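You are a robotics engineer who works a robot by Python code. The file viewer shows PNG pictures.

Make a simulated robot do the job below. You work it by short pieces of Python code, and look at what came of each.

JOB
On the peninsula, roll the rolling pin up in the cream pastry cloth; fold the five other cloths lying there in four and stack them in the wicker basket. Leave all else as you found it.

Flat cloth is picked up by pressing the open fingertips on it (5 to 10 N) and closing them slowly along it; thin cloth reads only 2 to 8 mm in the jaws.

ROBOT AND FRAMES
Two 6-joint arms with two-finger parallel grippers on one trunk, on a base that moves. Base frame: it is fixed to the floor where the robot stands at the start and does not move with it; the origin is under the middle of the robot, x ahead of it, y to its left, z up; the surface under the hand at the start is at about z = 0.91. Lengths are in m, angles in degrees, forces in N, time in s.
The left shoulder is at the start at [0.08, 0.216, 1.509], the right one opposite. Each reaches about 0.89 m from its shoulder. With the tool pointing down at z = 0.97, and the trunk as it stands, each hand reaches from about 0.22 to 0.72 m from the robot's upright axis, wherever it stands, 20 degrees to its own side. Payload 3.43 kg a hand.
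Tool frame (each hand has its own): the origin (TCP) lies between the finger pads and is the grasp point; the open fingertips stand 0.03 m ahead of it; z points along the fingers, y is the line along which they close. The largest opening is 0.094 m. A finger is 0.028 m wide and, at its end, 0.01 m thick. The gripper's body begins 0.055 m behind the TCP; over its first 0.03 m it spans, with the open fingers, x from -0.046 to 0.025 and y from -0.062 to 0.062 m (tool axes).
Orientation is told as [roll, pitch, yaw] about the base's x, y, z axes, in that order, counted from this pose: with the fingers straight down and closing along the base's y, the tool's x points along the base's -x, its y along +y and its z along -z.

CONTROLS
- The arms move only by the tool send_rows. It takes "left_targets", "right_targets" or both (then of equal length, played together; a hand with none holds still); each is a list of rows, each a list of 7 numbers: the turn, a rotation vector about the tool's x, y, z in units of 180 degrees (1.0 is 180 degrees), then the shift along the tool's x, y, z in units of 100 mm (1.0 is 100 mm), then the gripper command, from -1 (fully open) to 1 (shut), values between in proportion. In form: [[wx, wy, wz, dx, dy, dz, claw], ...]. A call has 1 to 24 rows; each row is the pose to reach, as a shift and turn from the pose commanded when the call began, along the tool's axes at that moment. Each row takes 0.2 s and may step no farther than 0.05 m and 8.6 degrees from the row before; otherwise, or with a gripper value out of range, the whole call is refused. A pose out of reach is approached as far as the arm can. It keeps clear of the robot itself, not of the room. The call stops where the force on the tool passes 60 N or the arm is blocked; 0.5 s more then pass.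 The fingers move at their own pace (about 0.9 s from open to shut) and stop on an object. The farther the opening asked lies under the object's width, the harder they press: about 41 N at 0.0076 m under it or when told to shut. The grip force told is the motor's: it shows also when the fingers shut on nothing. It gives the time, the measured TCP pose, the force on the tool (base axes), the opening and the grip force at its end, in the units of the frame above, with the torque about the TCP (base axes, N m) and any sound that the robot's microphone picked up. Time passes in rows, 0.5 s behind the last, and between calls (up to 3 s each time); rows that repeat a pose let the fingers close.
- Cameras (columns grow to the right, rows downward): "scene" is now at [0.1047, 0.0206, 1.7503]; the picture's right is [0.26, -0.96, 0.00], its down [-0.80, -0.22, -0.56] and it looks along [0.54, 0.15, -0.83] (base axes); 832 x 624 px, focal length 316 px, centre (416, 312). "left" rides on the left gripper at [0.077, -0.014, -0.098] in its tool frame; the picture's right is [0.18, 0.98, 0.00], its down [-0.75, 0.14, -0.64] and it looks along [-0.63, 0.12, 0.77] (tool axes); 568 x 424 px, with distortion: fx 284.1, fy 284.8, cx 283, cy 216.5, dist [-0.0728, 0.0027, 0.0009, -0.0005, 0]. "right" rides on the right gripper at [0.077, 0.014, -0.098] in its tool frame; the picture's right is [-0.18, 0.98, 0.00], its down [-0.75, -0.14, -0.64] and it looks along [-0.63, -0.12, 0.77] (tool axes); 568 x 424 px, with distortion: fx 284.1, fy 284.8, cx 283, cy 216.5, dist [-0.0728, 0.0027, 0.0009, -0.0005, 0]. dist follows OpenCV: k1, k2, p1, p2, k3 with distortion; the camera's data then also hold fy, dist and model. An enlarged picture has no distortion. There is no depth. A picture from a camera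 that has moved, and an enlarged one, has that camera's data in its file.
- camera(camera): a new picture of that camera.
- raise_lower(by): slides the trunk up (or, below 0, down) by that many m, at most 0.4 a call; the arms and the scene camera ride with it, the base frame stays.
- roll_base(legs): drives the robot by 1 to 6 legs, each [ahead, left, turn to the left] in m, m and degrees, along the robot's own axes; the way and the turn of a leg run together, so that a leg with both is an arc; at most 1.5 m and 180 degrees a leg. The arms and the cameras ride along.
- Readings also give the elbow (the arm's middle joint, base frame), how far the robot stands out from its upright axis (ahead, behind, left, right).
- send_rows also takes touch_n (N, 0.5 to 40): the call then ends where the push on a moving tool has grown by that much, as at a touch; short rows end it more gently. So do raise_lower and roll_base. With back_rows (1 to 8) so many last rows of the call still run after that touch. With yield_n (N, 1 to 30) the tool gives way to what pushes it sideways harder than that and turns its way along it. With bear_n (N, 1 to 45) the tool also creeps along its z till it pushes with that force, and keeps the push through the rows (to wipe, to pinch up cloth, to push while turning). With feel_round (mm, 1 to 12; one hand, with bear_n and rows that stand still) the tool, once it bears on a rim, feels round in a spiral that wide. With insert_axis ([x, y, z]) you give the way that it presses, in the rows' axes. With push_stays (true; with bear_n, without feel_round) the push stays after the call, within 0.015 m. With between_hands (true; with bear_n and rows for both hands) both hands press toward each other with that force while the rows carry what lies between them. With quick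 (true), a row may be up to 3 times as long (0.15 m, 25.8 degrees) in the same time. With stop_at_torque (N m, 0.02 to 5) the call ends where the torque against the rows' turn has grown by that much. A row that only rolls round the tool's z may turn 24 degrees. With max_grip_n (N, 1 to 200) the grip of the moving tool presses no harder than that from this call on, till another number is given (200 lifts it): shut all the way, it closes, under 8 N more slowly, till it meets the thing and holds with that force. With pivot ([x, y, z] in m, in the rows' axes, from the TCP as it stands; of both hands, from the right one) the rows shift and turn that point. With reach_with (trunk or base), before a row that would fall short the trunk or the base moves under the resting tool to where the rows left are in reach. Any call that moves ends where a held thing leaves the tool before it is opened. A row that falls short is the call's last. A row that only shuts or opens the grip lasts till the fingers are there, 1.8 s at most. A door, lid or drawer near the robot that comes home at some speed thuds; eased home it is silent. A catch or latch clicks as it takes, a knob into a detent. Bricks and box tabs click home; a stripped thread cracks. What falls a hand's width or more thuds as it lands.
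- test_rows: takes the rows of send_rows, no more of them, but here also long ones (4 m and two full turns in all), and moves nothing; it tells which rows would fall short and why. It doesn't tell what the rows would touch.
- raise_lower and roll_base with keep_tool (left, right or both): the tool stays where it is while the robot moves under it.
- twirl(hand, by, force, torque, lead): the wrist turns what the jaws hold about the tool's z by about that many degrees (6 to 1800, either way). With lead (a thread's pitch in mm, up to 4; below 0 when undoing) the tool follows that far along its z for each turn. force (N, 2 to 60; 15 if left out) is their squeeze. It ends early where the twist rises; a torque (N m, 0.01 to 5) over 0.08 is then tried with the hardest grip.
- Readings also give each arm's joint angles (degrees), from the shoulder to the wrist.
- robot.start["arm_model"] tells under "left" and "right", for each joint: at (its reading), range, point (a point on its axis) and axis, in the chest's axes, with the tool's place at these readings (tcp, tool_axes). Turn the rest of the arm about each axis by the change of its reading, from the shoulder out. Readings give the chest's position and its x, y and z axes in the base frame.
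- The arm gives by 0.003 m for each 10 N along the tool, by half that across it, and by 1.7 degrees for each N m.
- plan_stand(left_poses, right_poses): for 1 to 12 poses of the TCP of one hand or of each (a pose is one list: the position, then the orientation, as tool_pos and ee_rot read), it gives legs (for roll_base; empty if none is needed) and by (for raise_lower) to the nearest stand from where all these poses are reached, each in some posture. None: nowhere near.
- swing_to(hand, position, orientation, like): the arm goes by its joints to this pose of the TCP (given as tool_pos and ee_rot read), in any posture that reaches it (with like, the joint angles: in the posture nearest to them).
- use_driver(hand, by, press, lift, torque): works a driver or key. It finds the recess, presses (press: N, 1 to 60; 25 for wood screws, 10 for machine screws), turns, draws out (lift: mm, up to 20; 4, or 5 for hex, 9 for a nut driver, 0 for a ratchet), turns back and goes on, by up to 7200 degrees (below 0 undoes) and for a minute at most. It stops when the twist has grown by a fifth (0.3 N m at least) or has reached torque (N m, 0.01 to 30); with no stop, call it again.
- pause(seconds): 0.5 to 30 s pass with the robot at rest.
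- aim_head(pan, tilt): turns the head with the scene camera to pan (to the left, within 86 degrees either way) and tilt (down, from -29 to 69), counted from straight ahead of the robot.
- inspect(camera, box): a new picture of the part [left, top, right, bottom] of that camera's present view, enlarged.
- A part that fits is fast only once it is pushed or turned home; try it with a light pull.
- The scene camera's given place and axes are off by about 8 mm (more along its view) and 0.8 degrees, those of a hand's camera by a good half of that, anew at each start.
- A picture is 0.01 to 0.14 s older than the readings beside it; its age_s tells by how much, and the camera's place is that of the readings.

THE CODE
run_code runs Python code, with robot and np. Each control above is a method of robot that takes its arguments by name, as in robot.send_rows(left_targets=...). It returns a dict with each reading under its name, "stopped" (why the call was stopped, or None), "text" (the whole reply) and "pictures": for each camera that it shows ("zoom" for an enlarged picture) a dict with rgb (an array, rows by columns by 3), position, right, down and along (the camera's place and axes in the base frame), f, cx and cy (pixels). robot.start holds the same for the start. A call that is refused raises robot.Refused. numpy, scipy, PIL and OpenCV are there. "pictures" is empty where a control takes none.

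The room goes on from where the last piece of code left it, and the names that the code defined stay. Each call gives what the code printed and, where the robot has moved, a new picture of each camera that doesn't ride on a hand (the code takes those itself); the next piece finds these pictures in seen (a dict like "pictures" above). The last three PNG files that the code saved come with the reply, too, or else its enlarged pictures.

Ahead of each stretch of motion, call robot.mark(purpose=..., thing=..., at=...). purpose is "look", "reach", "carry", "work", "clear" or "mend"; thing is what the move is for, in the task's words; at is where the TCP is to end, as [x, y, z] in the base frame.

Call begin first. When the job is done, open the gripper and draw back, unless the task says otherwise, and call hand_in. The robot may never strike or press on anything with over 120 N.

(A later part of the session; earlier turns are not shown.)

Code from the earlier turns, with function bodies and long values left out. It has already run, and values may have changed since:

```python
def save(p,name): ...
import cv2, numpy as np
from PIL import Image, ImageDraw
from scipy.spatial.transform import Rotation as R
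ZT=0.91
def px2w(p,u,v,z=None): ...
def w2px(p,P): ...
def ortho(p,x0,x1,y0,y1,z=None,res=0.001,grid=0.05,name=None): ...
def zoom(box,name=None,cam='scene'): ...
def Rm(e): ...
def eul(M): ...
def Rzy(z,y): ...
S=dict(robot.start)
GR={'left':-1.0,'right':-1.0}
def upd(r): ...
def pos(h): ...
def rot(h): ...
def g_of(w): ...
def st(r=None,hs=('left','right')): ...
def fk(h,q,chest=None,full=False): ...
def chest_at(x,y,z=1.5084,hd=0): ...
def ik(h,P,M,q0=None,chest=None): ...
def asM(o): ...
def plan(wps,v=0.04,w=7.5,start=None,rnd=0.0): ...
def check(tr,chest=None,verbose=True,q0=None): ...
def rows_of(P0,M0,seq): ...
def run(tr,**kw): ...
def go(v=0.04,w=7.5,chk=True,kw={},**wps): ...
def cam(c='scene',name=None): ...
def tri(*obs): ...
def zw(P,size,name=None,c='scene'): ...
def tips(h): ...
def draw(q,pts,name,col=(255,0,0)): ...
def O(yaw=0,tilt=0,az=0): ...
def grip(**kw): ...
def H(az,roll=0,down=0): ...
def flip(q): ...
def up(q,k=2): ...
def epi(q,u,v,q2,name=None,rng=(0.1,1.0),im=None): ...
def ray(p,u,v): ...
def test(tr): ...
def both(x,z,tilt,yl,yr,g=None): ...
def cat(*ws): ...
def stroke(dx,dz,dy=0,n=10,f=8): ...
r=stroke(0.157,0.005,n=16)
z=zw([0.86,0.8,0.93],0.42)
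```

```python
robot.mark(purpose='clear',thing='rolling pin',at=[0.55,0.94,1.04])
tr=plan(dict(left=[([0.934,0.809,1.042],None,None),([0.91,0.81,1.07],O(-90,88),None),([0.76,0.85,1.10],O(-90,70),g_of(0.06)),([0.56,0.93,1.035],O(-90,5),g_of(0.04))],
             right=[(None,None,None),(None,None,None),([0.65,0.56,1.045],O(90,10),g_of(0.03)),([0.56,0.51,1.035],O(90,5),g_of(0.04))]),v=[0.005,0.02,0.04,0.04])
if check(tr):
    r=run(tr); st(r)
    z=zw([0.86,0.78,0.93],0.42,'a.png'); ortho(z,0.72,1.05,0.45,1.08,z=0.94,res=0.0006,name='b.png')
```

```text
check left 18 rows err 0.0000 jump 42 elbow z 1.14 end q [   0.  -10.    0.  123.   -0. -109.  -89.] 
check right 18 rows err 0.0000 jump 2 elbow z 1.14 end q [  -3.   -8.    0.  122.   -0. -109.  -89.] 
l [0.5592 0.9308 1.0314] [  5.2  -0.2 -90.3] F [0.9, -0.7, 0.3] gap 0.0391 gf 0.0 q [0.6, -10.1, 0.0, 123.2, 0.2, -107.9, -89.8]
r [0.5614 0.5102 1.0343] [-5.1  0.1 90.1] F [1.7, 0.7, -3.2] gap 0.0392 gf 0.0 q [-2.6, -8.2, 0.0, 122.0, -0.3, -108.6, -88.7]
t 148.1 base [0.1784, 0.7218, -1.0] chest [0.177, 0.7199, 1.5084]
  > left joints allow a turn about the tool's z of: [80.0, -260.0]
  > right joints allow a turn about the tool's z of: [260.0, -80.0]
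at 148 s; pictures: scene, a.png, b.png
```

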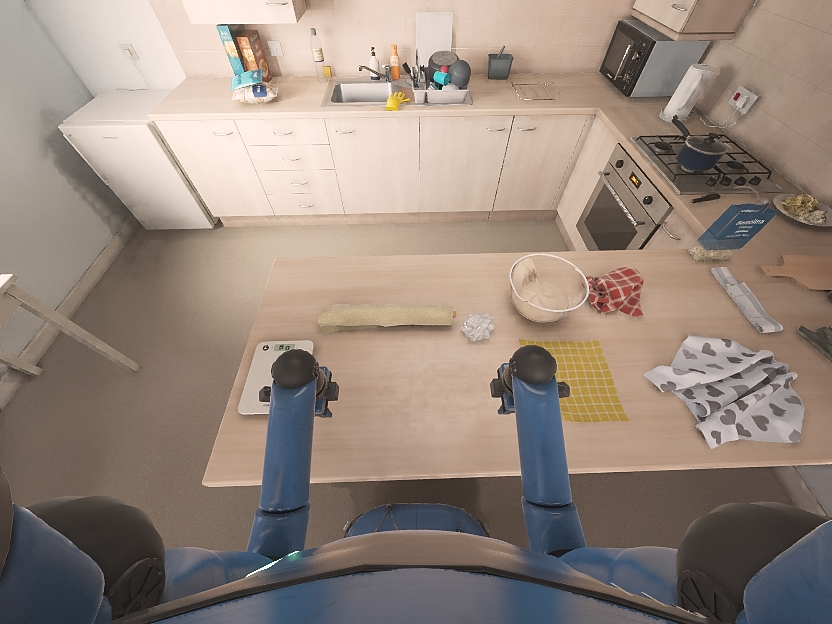

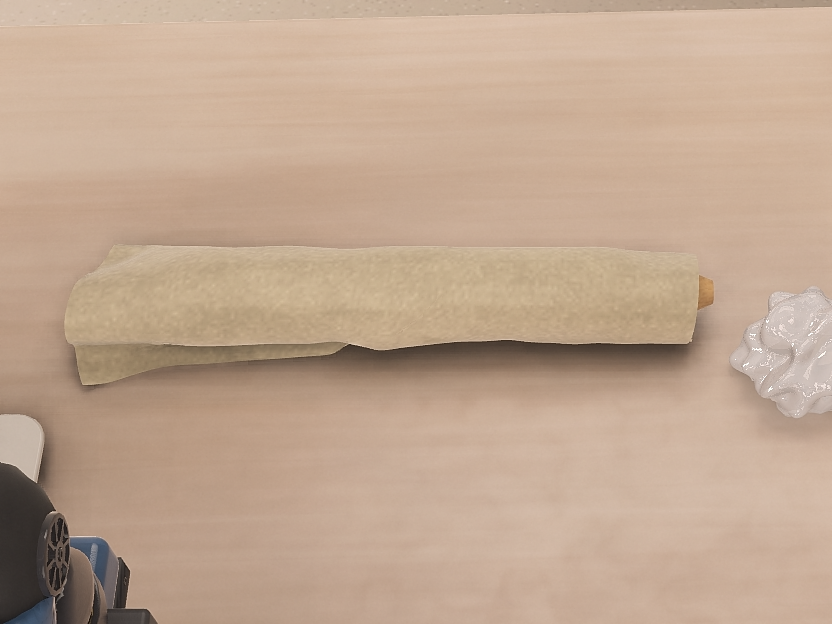

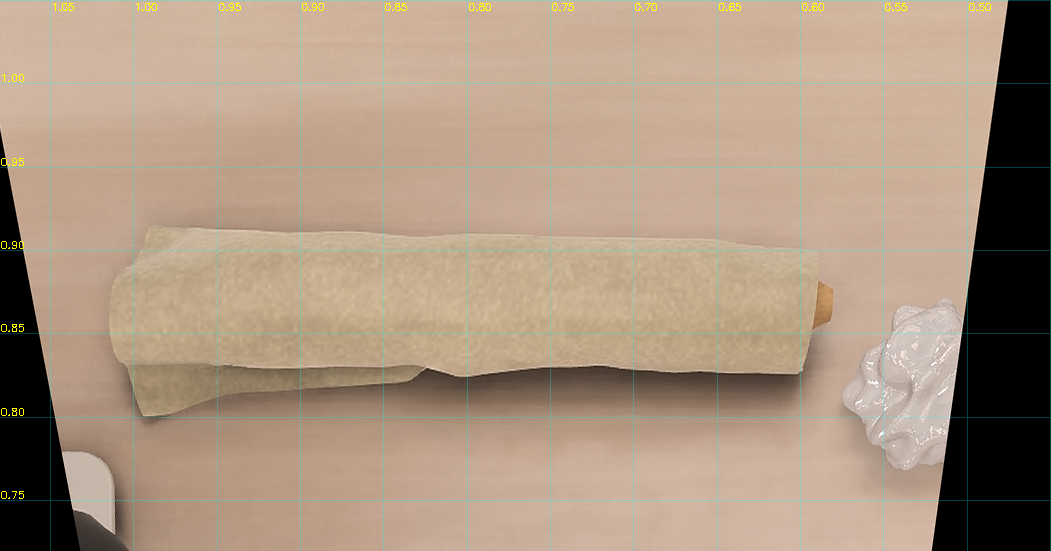

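```python
def drive(x,y,hd=0.0,**kw):
    c=np.array(S['chest position']); A=np.array(S['chest axes']); h=np.degrees(np.arctan2(A[0][1],A[0][0]))
    d=np.array([x-c[0],y-c[1]]); a=np.radians(h+(hd-h)/2)
    return upd(robot.roll_base(legs=[[float(d[0]*np.cos(a)+d[1]*np.sin(a)),float(-d[0]*np.sin(a)+d[1]*np.cos(a)),float(hd-h)]],**kw))
robot.mark(purpose='reach',thing='yellow checked cloth',at=[0.57,0.18,0.94])
r=drive(0.175,0.28,0); st(r)
z=zw([0.67,0.28,0.91],0.36,'a.png'); ortho(z,0.5,0.84,0.1,0.46,res=0.0005,name='b.png');
```

```text
l [0.5529 0.5101 1.031 ] [  5.2  -0.3 -89. ] F [2.0, -0.2, 0.0] gap 0.0391 gf 0.1 q [0.6, -10.1, 0.0, 123.2, 0.2, -107.9, -89.8]
r [0.5647 0.0897 1.0348] [-5.1  0.2 91.4] F [0.2, 0.4, -0.8] gap 0.0392 gf 0.1 q [-2.6, -8.2, 0.0, 122.0, -0.3, -108.6, -88.7]
t 151.3 base [0.1764, 0.2886, 0.2] chest [0.1756, 0.2914, 1.5084]
at 151 s; pictures: scene, a.png, b.png
```

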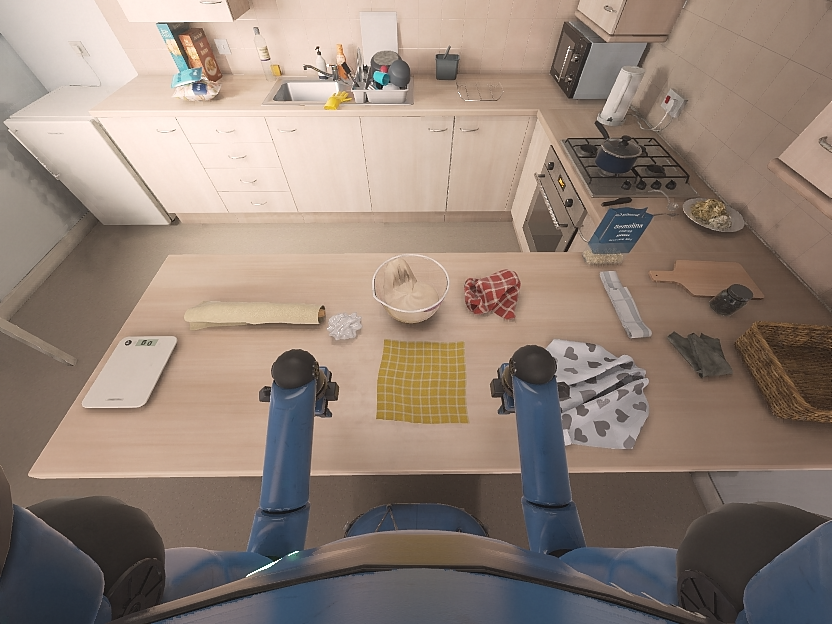

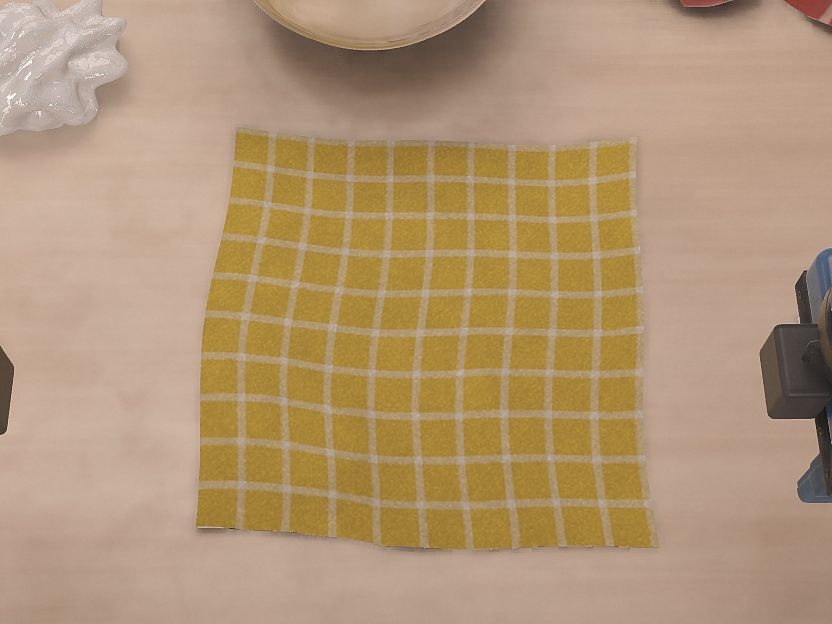

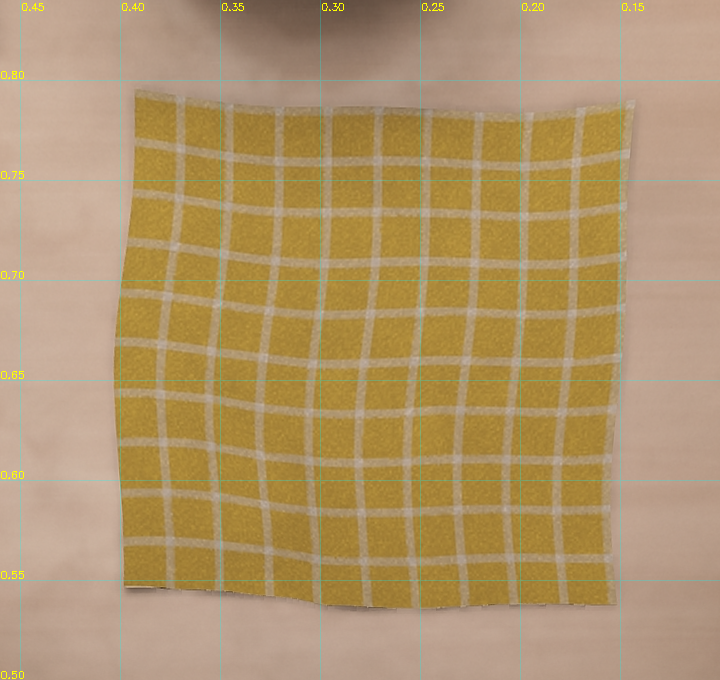

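```python
CO=np.array([0.002,0.004,0])
NL,NR,FL,FR=[np.array([*a,ZT])+CO for a in [(0.546,0.398),(0.538,0.152),(0.795,0.392),(0.790,0.143)]]
W=0.032
PL=FL+[-0.002-0.008-W/2,-0.018,0]; PR=FR+[-0.002-0.008-W/2,0.019,0]
robot.mark(purpose='reach',thing='yellow checked cloth',at=[float(PR[0]),float(PR[1]),0.941])
r=go(left=[(PL+[-0.03,0.01,0.085],O(-90,3),g_of(W)),(PL+[0,0,0.055],O(-90,0),None)],right=[(PR+[-0.03,-0.01,0.085],O(90,3),g_of(W)),(PR+[0,0,0.055],O(90,0),None)]); st(r)
def handview(hs=('left','right'),half=0.07,name='a.png',z=None,marks=True):
    ims=[]
    for h in hs:
        q=cam(h); c=pos(h)+rot(h)[:,2]*0.03; res=0.0003
        x0,x1,y0,y1=c[0]-half,c[0]+half,c[1]-half,c[1]+half
        im=ortho(q,x0,x1,y0,y1,z=z,res=res,grid=0.02)
        if marks:
            for t in tips(h): cv2.circle(im,(int((y1-t[1])/res),int((x1-t[0])/res)),2,(255,0,0),-1)
        ims.append(im[:int(2*half/res)-1,:int(2*half/res)-1])
    Image.fromarray(np.hstack(ims)).save(name)
handview()
```

```text
l [0.7694 0.3765 0.9651] [  0.6  -0.1 -90.1] F [-3.9, 1.1, 1.1] gap 0.032 gf 0.1 q [-14.2, 29.9, 0.0, 59.0, 0.0, -88.4, -76.1]
r [0.7661 0.1644 0.9642] [-0.2  0.1 90. ] F [1.1, -1.2, -2.5] gap 0.0333 gf 0.0 q [-9.9, 27.5, 0.0, 62.8, -0.1, -90.2, -79.8]
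t 154.0 base [0.1764, 0.2884, 0.2] chest [0.1743, 0.2891, 1.5084]
  > left joints allow a turn about the tool's z of: [90.0, -240.0]
  > right joints allow a turn about the tool's z of: [250.0, -90.0]
at 154 s; pictures: scene, a.png
```

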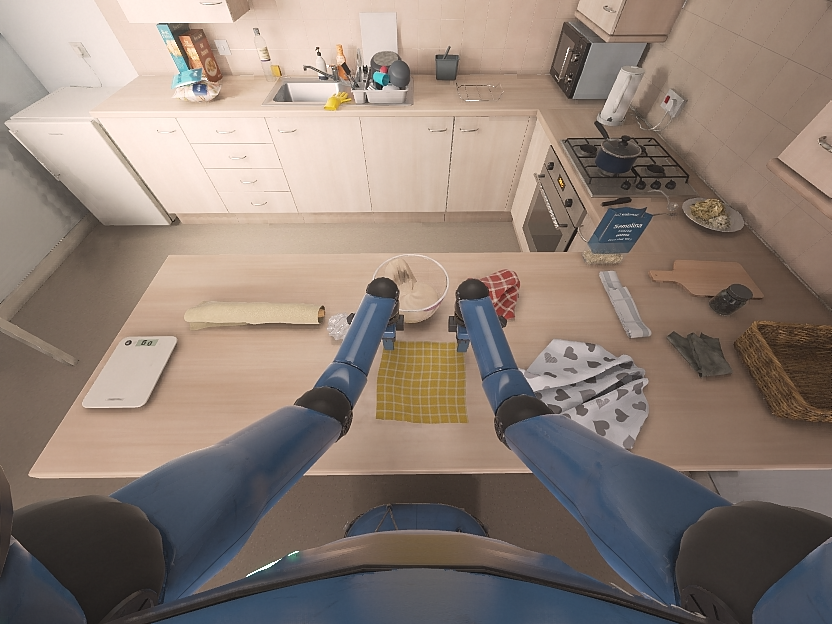

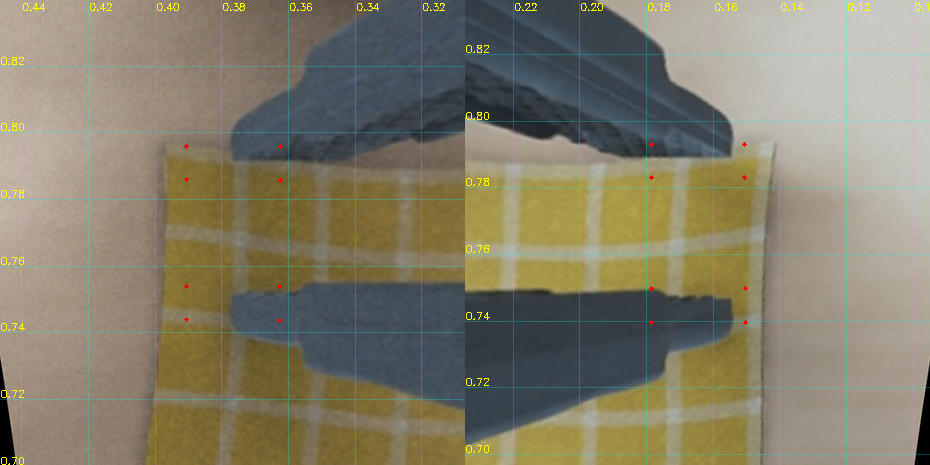

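```python
def pinch(inward,f=7,nh=4,nc=6):
    """inward: {hand: unit vector along which the TCP shifts while closing, or 0}"""
    a={}
    for h,d in inward.items():
        M=rot(h); w=S[h+'_finger_gap']; g0=GR[h]; d=M.T@np.array(d,float)*(w/2-0.001)*10
        rows=[[0,0,0,0,0,0,g0]]*nh
        for i in range(nc):
            s=(i+1)/nc; rows.append([0,0,0,*map(float,d*s),float(g0+(1-g0)*s)])
        rows+= [rows[-1]]*2
        a[h+'_targets']=rows; GR[h]=1.0
    return upd(robot.send_rows(**a,bear_n=f))
PL=np.array([0.766,0.377,0.9435]); PR=np.array([0.763,0.164,0.9435])
r=go(left=[(PL,O(-90,0),None)],right=[(PR,O(90,0),None)],v=0.012); st(r)
r=pinch(dict(left=[-1,0,0],right=[-1,0,0])); st(r)
cam('left','a.png'); cam('right','b.png'); z=zw([0.67,0.28,0.91],0.36); ortho(z,0.5,0.84,0.1,0.46,res=0.0005,name='c.png');
```

```text
l [0.7671 0.3767 0.9435] [ -0.2   0.1 -90.1] F [-1.6, 1.1, 0.1] gap 0.032 gf 0.1 q [-14.3, 30.6, 0.0, 54.0, -0.1, -84.8, -76.0]
r [0.7635 0.1642 0.9436] [ 0.2 -0.2 90. ] F [1.1, 0.1, -1.5] gap 0.0333 gf 0.0 q [-9.8, 27.6, 0.0, 59.0, 0.2, -86.8, -79.9]
t 155.3 base [0.1764, 0.2884, 0.2] chest [0.1756, 0.2888, 1.5084]
  > left joints allow a turn about the tool's z of: [90.0, -240.0]
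  > right joints allow a turn about the tool's z of: [250.0, -90.0]
l [0.7539 0.3762 0.9414] [ -0.2   0.  -90.1] F [3.4, -1.2, 7.6] gap 0.0022 gf 41.2 q [-14.6, 28.0, 0.0, 57.9, 0.1, -86.1, -75.7]
r [0.7494 0.1648 0.9413] [-0.5 -0.1 89.8] F [5.4, 1.1, 7.6] gap 0.0 gf 32.3 q [-10.3, 24.5, 0.0, 63.5, 0.0, -87.5, -79.3]
t 157.9 base [0.1764, 0.2884, 0.2] chest [0.1745, 0.2885, 1.5084]
  > left_mean force: [3.86, -0.96, 7.86]
  > right_mean force: [4.52, 0.84, 7.71]
  > left joints allow a turn about the tool's z of: [90.0, -240.0]
  > right joints allow a turn about the tool's z of: [250.0, -90.0]
at 158 s; pictures: scene, a.png, b.png, c.png
```

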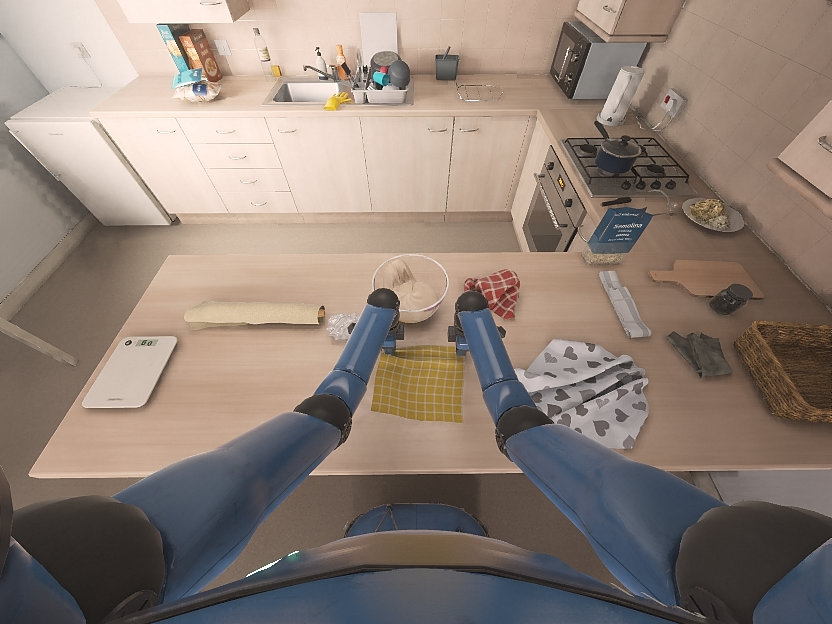

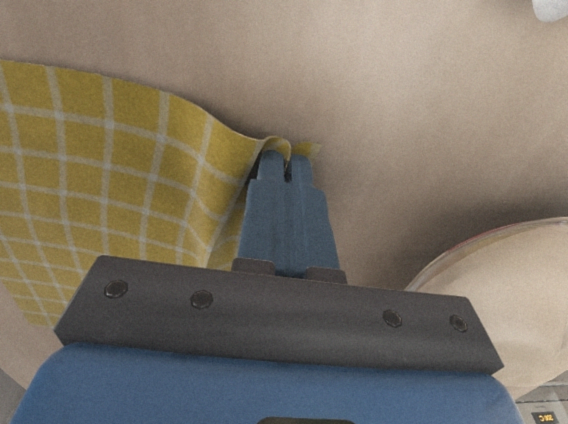

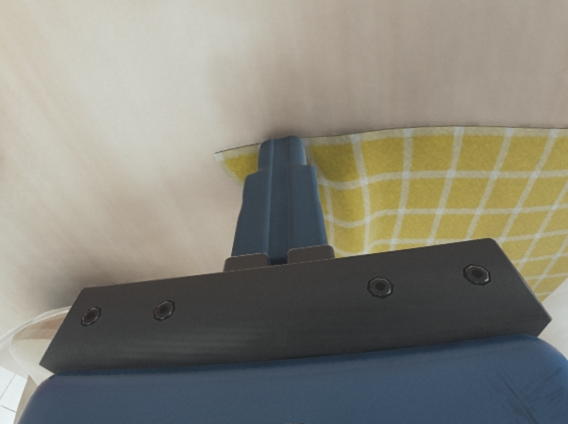

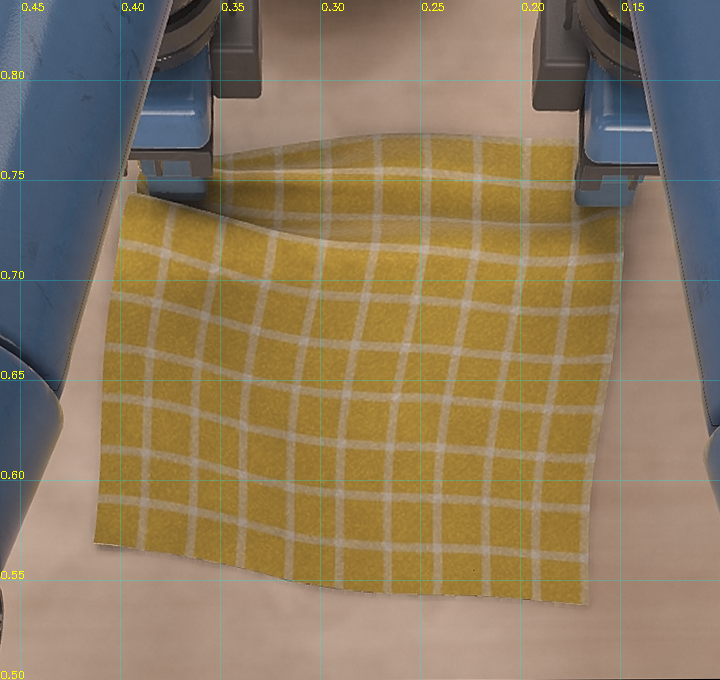

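```python
robot.mark(purpose='mend',thing='yellow checked cloth',at=[0.745,0.167,0.941])
r=go(right=[(pos('right')+[0,0,0.018],O(90,0),None),([0.747,0.167,0.96],None,g_of(0.046))],v=0.01)
st(r,['right']); handview(['right'])
```

```text
r [0.745  0.1657 0.9558] [ 0.7 -0.1 90.2] F [0.7, 0.6, -0.8] gap 0.0463 gf 0.1 q [-10.4, 24.1, 0.0, 66.7, 0.2, -91.5, -79.6]
t 159.1 base [0.1764, 0.2884, 0.2] chest [0.1749, 0.2882, 1.5084]
  > right joints allow a turn about the tool's z of: [250.0, -90.0]
at 159 s; pictures: scene, a.png
```

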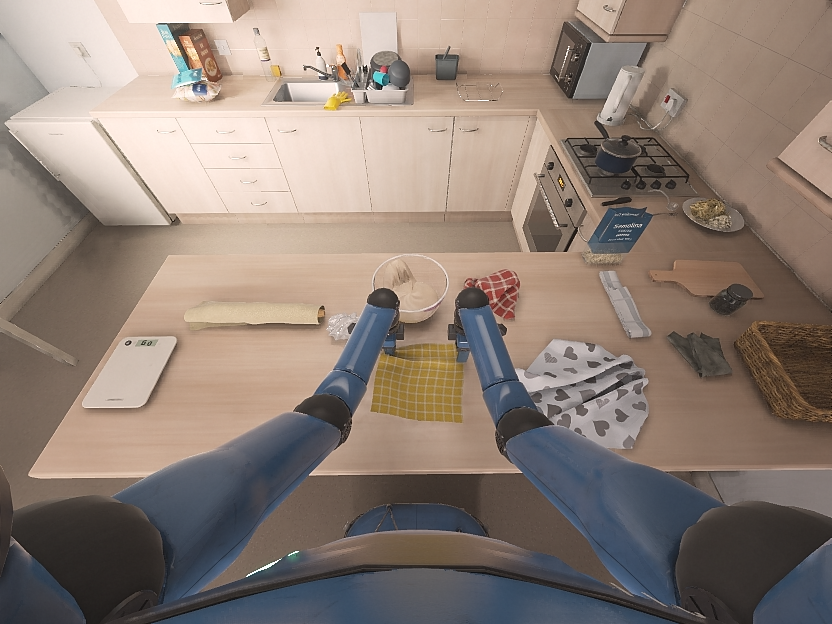

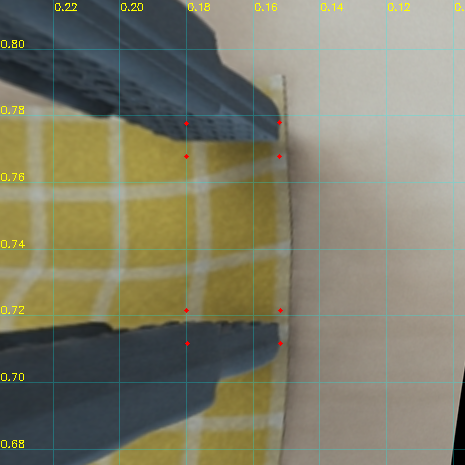

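```python
r=go(right=[([0.753,0.169,0.9435],O(90,0),None)],v=0.012)
def pinch0(hs,f=7,nh=4,nc=4):
    a={}
    for h in hs:
        g0=GR[h]; a[h+'_targets']=[[0,0,0,0,0,0,g0]]*nh+[[0,0,0,0,0,0,float(g)] for g in np.linspace(g0,1,nc+1)[1:]]; GR[h]=1.0
    return upd(robot.send_rows(**a,bear_n=f))
r=pinch0(['right']); st(r)
cam('right','b.png'); z=zw([0.67,0.28,0.91],0.36); ortho(z,0.5,0.84,0.1,0.46,res=0.0005,name='c.png');
```

```text
l [0.7528 0.3764 0.9414] [ -0.3   0.  -90.1] F [1.7, -1.1, 7.9] gap 0.0022 gf 40.1 q [-14.6, 28.0, 0.0, 57.8, 0.1, -86.1, -75.7]
r [0.7535 0.1701 0.9413] [-0.3  0.  90.1] F [-0.3, -0.2, 7.0] gap 0.0029 gf 6.5 q [-10.8, 25.9, 0.0, 61.3, -0.1, -86.9, -79.1]
t 167.5 base [0.1764, 0.2884, 0.2] chest [0.1736, 0.2885, 1.5085]
  > left_mean force: [1.78, -1.09, 7.93]
  > right_mean force: [-0.21, 0.21, 6.89]
  > right joints allow a turn about the tool's z of: [250.0, -90.0]
at 170 s; pictures: scene, b.png, c.png
```

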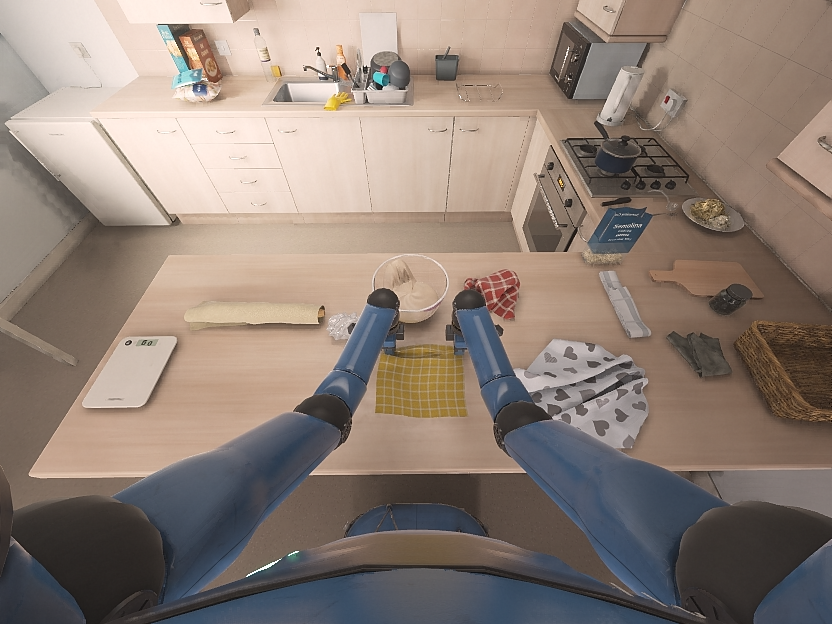

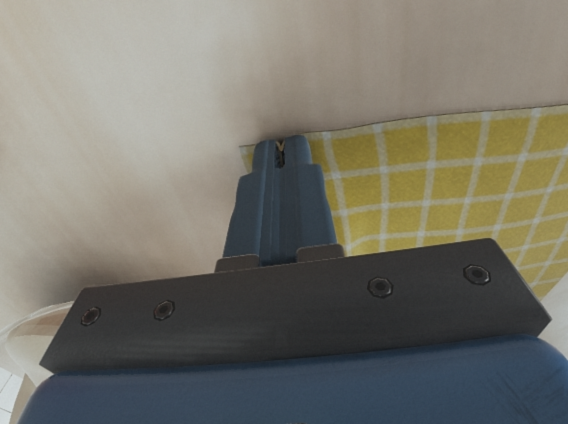

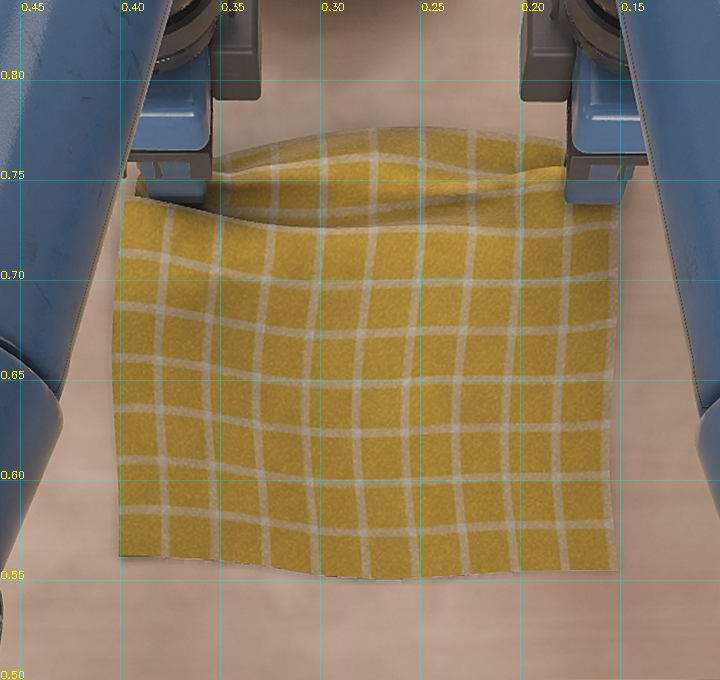

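```python
def tcp_of(tip,M): return np.array(tip,float)-M[:,2]*0.03
def arc(h,tip1,M1,height,n=6,pw=0.8):
    M0=rot(h); tip0=pos(h)+M0[:,2]*0.03; tip1=np.array(tip1,float); rv=R.from_matrix(M1@M0.T).as_rotvec(); out=[]
    for i in range(1,n+1):
        a=np.pi*i/n; s=(1-np.cos(a))/2; s=0.75*s+0.25*i/n
        M=R.from_rotvec(rv*min(1,i/(n-1))).as_matrix()@M0
        tip=tip0+(tip1-tip0)*s+[0,0,height*abs(np.sin(a))**pw]
        out.append((tcp_of(tip,M),M,None))
    return out
robot.mark(purpose='work',thing='yellow checked cloth',at=[0.59,0.175,0.95])
tr=plan(dict(left=arc('left',[0.608,0.383,0.926],O(-90,40),0.06),right=arc('right',[0.609,0.175,0.926],O(90,40),0.06)),v=0.02)
if check(tr):
    r=run(tr); st(r)
    cam('left','a.png'); cam('right','b.png'); z=zw([0.63,0.28,0.91],0.3); ortho(z,0.5,0.8,0.1,0.46,res=0.0005,name='c.png')
```

```text
check left 12 rows err 0.0000 jump 11 elbow z 1.14 end q [-31. -18.   0. 106. -24. -55. -51.] 
check right 12 rows err 0.0000 jump 10 elbow z 1.14 end q [-26. -20.   0. 108. -21. -53. -56.] 
l [0.5877 0.3826 0.9457] [ 39.5   0.2 -89.9] F [2.1, -1.0, 0.1] gap 0.0022 gf 41.4 q [-31.5, -18.3, 0.0, 106.2, -24.0, -55.3, -50.7]
r [0.5897 0.1746 0.9463] [-39.9  -0.1  90.1] F [1.6, -2.1, -0.5] gap 0.0027 gf 6.3 q [-26.3, -20.1, 0.0, 107.5, -21.1, -52.5, -55.8]
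t 172.7 base [0.1764, 0.2884, 0.2] chest [0.1756, 0.2886, 1.5084]
  > left joints allow a turn about the tool's z of: [120.0, -220.0]
  > right joints allow a turn about the tool's z of: [220.0, -110.0]
at 173 s; pictures: scene, a.png, b.png, c.png
```

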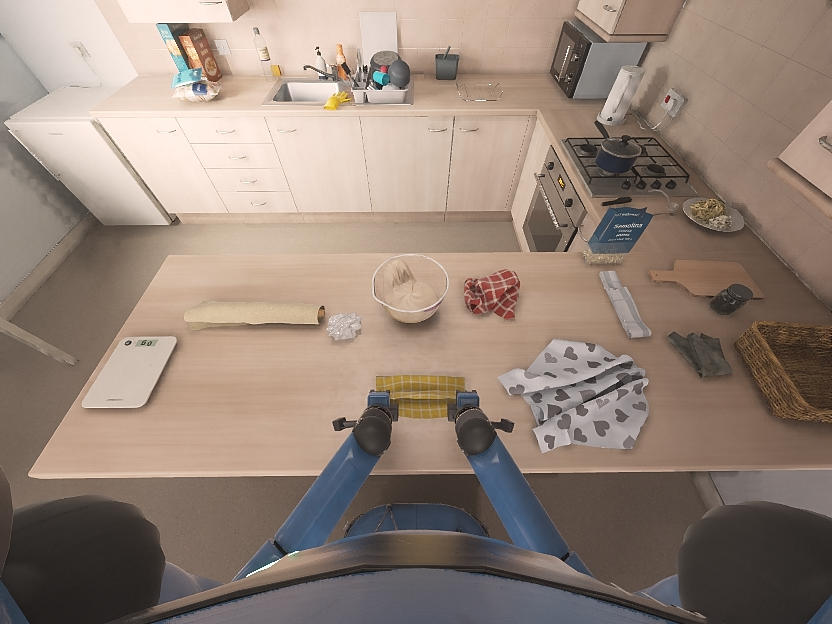

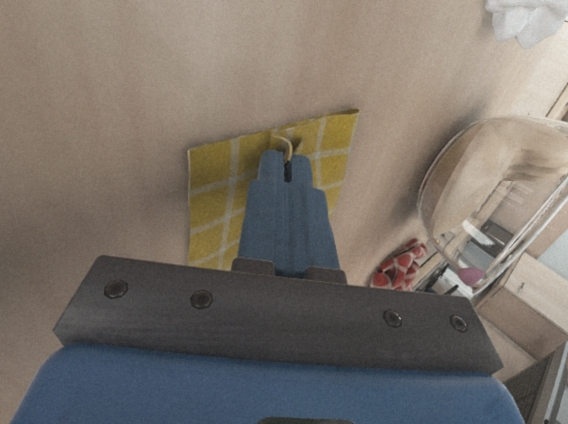

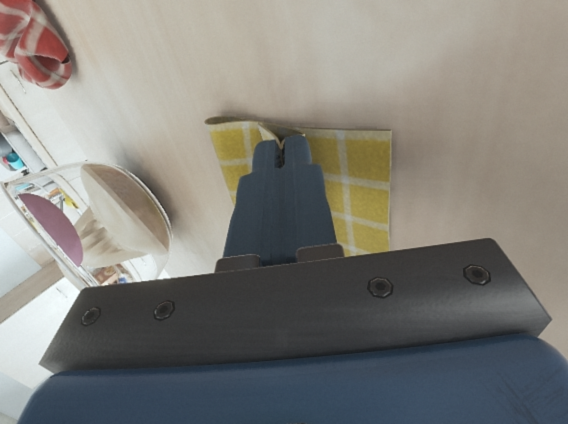

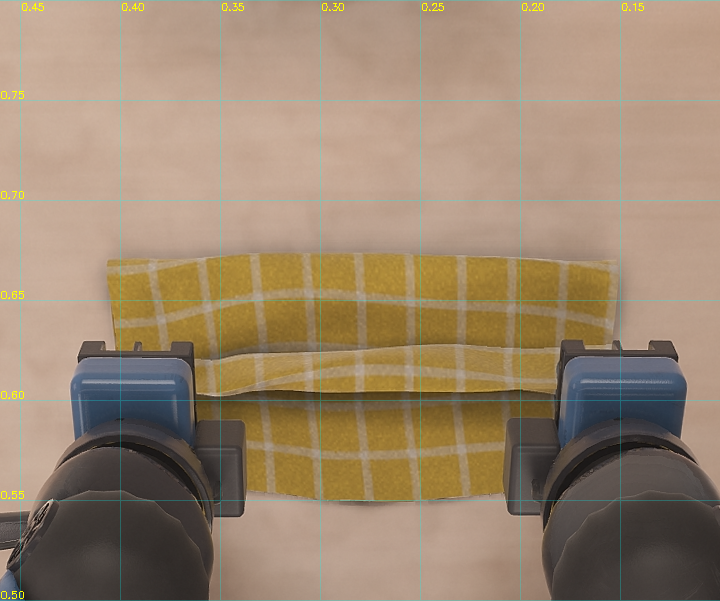

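```python
robot.mark(purpose='clear',thing='yellow checked cloth',at=[0.53,0.13,1.0])
pL,pR=pos('left'),pos('right')
tr=plan(dict(left=[(pL+[0,0,0.006],None,g_of(0.02)),(pL+[-0.002,0,0.009],None,g_of(0.02)),(pL+[-0.004,0,0.009],None,g_of(0.02)),(pL+[-0.045,0,0.008],None,None),([0.53,0.44,1.0],O(-90,15),g_of(0.046))],
             right=[(pR+[0,0,0.006],None,g_of(0.02)),(pR+[-0.002,0,0.009],None,g_of(0.02)),(pR+[-0.004,0,0.009],None,g_of(0.02)),(pR+[-0.045,0,0.008],None,None),([0.53,0.12,1.0],O(90,15),g_of(0.046))]),v=[0.02,0.02,0.02,0.012,0.03])
if check(tr):
    r=run(tr); st(r)
    z=zw([0.63,0.28,0.91],0.26,'a.png'); ortho(z,0.5,0.75,0.1,0.46,res=0.0005,name='c.png')
```

```text
check left 11 rows err 0.0000 jump 10 elbow z 1.15 end q [-16. -19.   0. 124.  -4. -90. -74.] 
check right 11 rows err 0.0000 jump 11 elbow z 1.16 end q [-12. -20.   0. 125.  -3. -90. -78.] 
l [0.53   0.4399 0.9998] [ 15.3   0.  -89.9] F [1.0, 0.2, -0.7] gap 0.0455 gf 0.1 q [-16.5, -19.5, 0.0, 123.9, -4.2, -89.6, -74.2]
r [0.5298 0.1204 1.    ] [-14.8  -0.1  89.8] F [2.2, 0.4, -1.6] gap 0.0457 gf 0.1 q [-11.7, -20.2, 0.0, 124.5, -3.0, -89.8, -78.2]
t 175.7 base [0.1764, 0.2884, 0.2] chest [0.1751, 0.2886, 1.5084]
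  > left joints allow a turn about the tool's z of: [90.0, -240.0]
  > right joints allow a turn about the tool's z of: [250.0, -90.0]
at 176 s; pictures: scene, a.png, c.png
```

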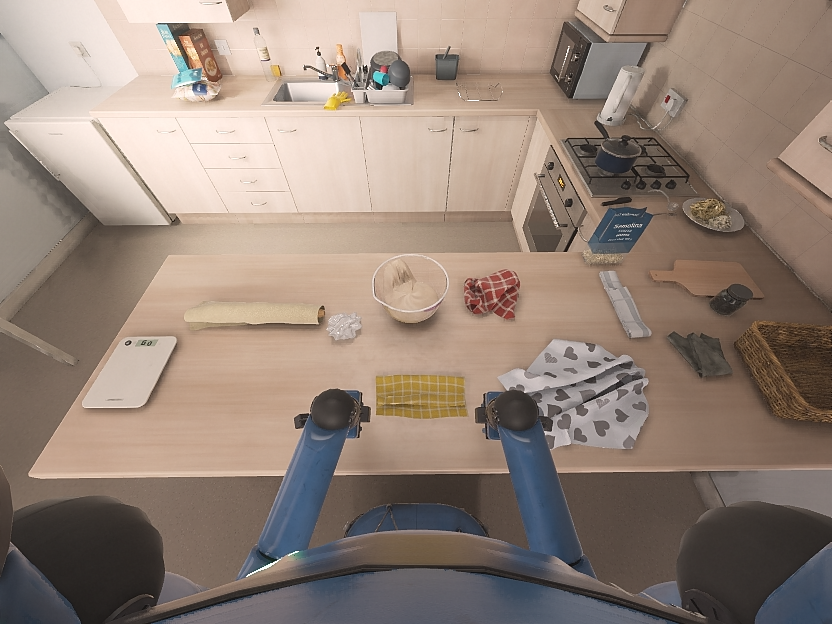

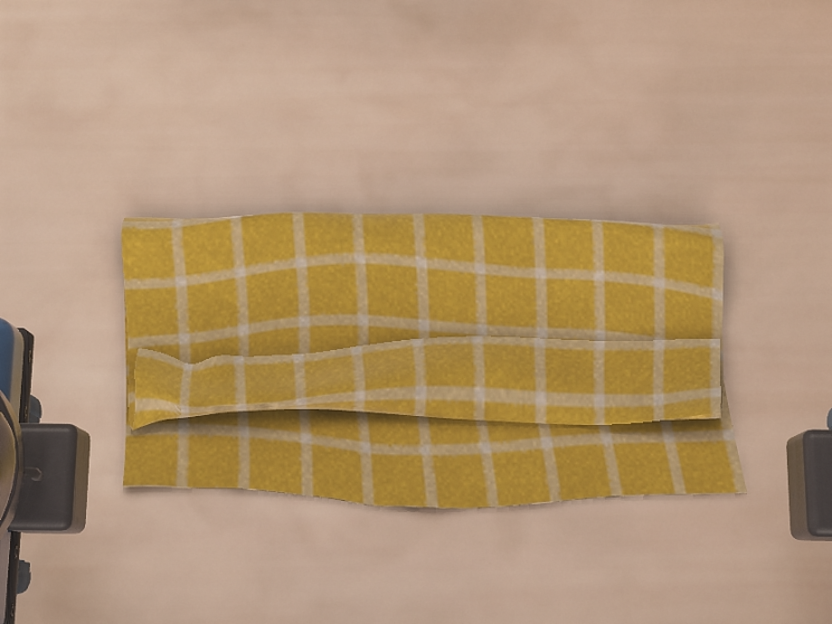

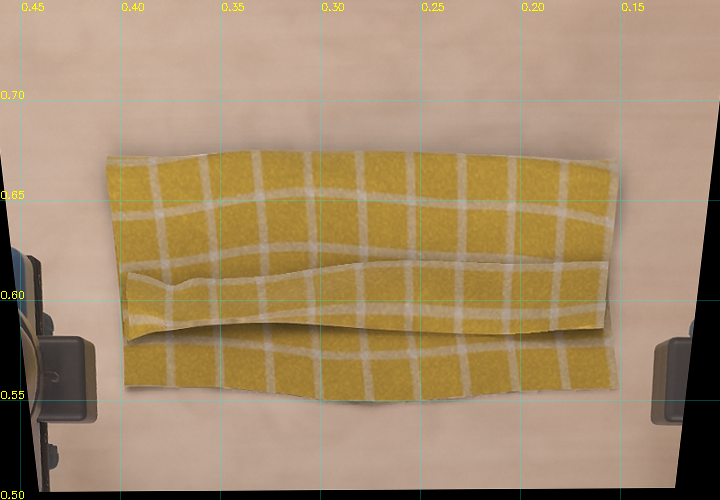

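```python
zl=up(flip(zoom([200,60,470,262],None,'left'))); save(zl,'a.png')
zr=up(flip(zoom([100,60,370,262],None,'right'))); save(zr,'b.png')
```

```text
at 176 s; pictures: a.png, b.png
```

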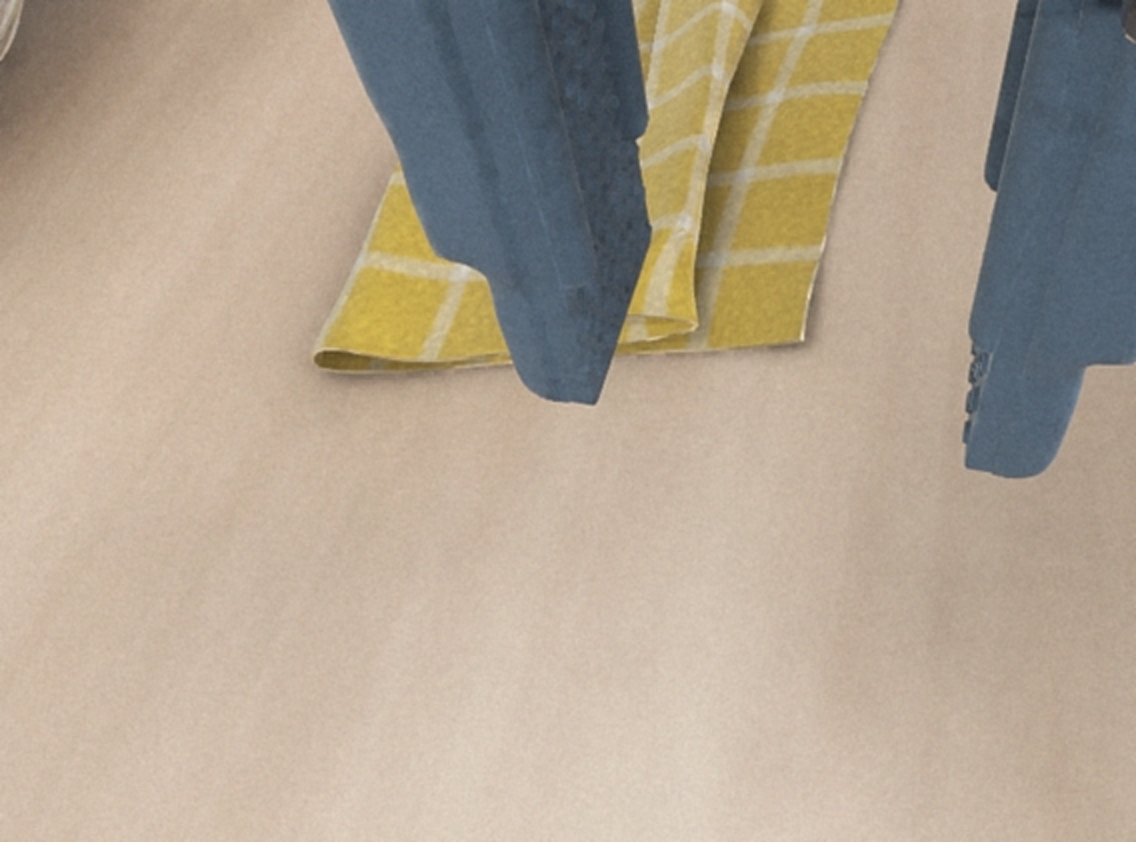

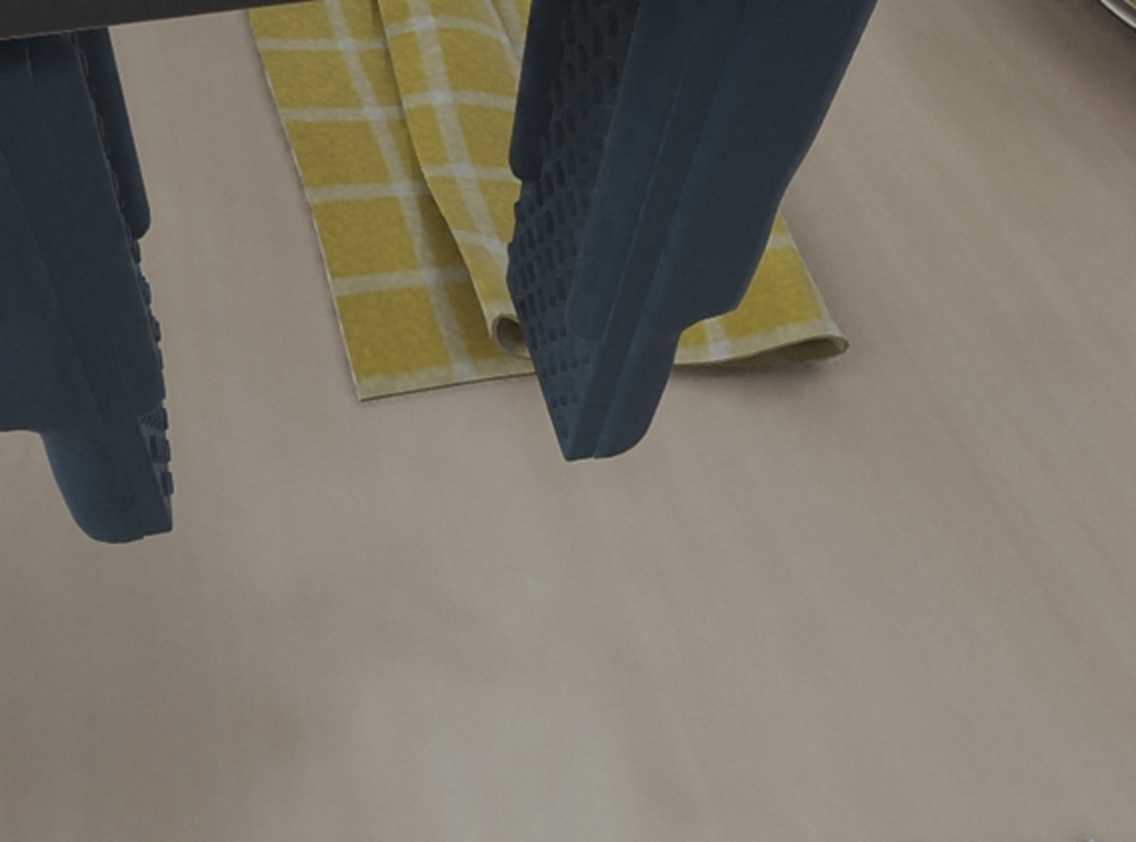

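```python
robot.mark(purpose='mend',thing='yellow checked cloth',at=[0.53,0.19,0.947])
yl,yr=0.372,0.188
tr=plan(cat(both(0.60,0.985,5,yl+0.01,yr-0.01,0.9),both(0.642,0.962,0,yl,yr,0.9),both(0.638,0.9465,0,yl,yr)),v=[0.03,0.025,0.008])
r=run(tr); st(r); cam('right','a.png')
r=run(plan(cat(both(0.585,0.9465,0,yl,yr)),v=0.008)); st(r); cam('right','b.png')
z=zw([0.63,0.28,0.91],0.26); ortho(z,0.5,0.75,0.1,0.46,res=0.0005,name='c.png');
```

```text
l [0.6373 0.3721 0.947 ] [ -0.1  -0.2 -89.8] F [1.8, -0.5, -1.0] gap 0.004 gf 0.0 q [-19.3, 7.7, 0.0, 88.6, 0.2, -96.3, -70.8]
r [0.6379 0.1882 0.9467] [-0.3  0.4 90.2] F [0.6, 1.1, -1.8] gap 0.0052 gf 0.1 q [-16.8, 6.5, 0.0, 90.1, -0.5, -96.4, -73.2]
t 178.7 base [0.1764, 0.2884, 0.2] chest [0.1761, 0.2885, 1.5084]
  > left joints allow a turn about the tool's z of: [100.0, -240.0]
  > right joints allow a turn about the tool's z of: [240.0, -90.0]
l [0.5856 0.3723 0.9461] [ -0.1   0.2 -90.2] F [1.6, -1.9, 0.9] gap 0.004 gf 0.0 q [-22.1, 0.0, 0.0, 97.6, -0.1, -97.7, -68.3]
r [0.5847 0.188  0.9464] [ 0.1 -0.1 89.7] F [2.0, 1.7, -1.9] gap 0.0 gf 14.0 q [-19.0, -1.4, 0.0, 99.2, 0.1, -97.9, -70.5]
t 180.8 base [0.1764, 0.2884, 0.2] chest [0.1761, 0.2885, 1.5084]
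  > left joints allow a turn about the tool's z of: [100.0, -240.0]
  > right joints allow a turn about the tool's z of: [240.0, -100.0]
at 181 s; pictures: scene, a.png, b.png, c.png
```

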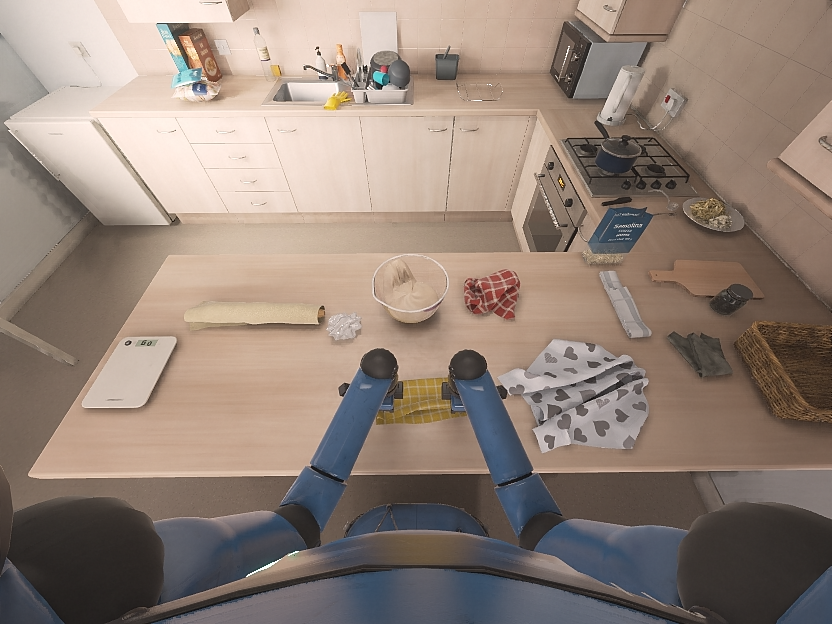

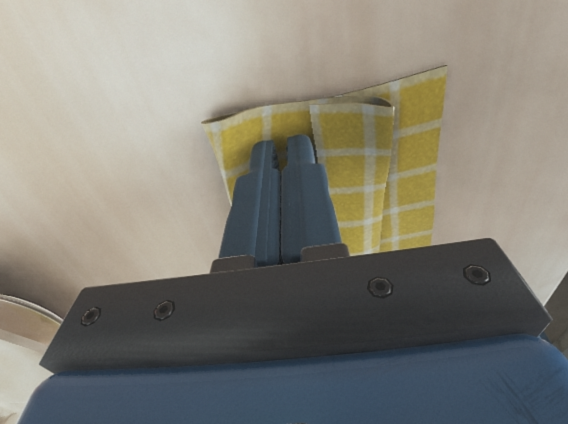

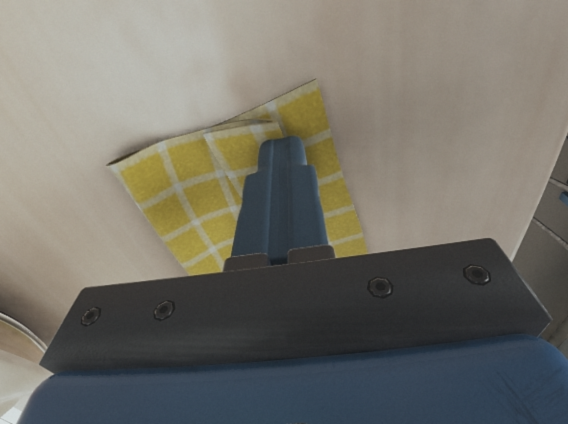

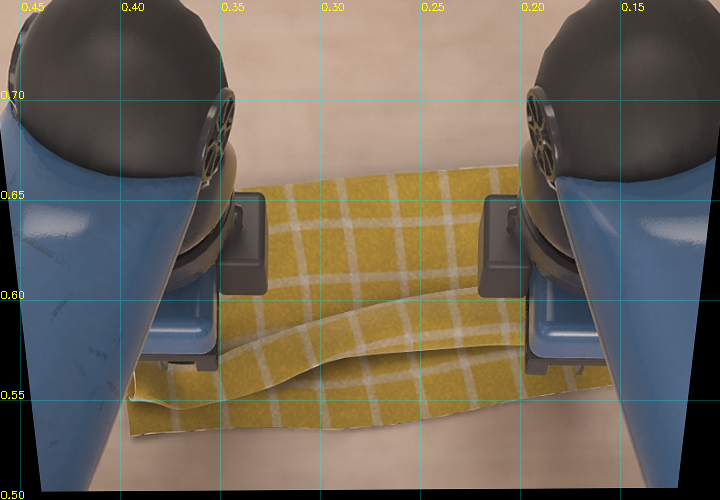

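```python
zl=up(flip(zoom([130,30,430,254],None,'left'))); save(zl,'a.png')
zr=up(flip(zoom([100,50,370,252],None,'right'))); save(zr,'b.png')
```

```text
at 181 s; pictures: a.png, b.png
```

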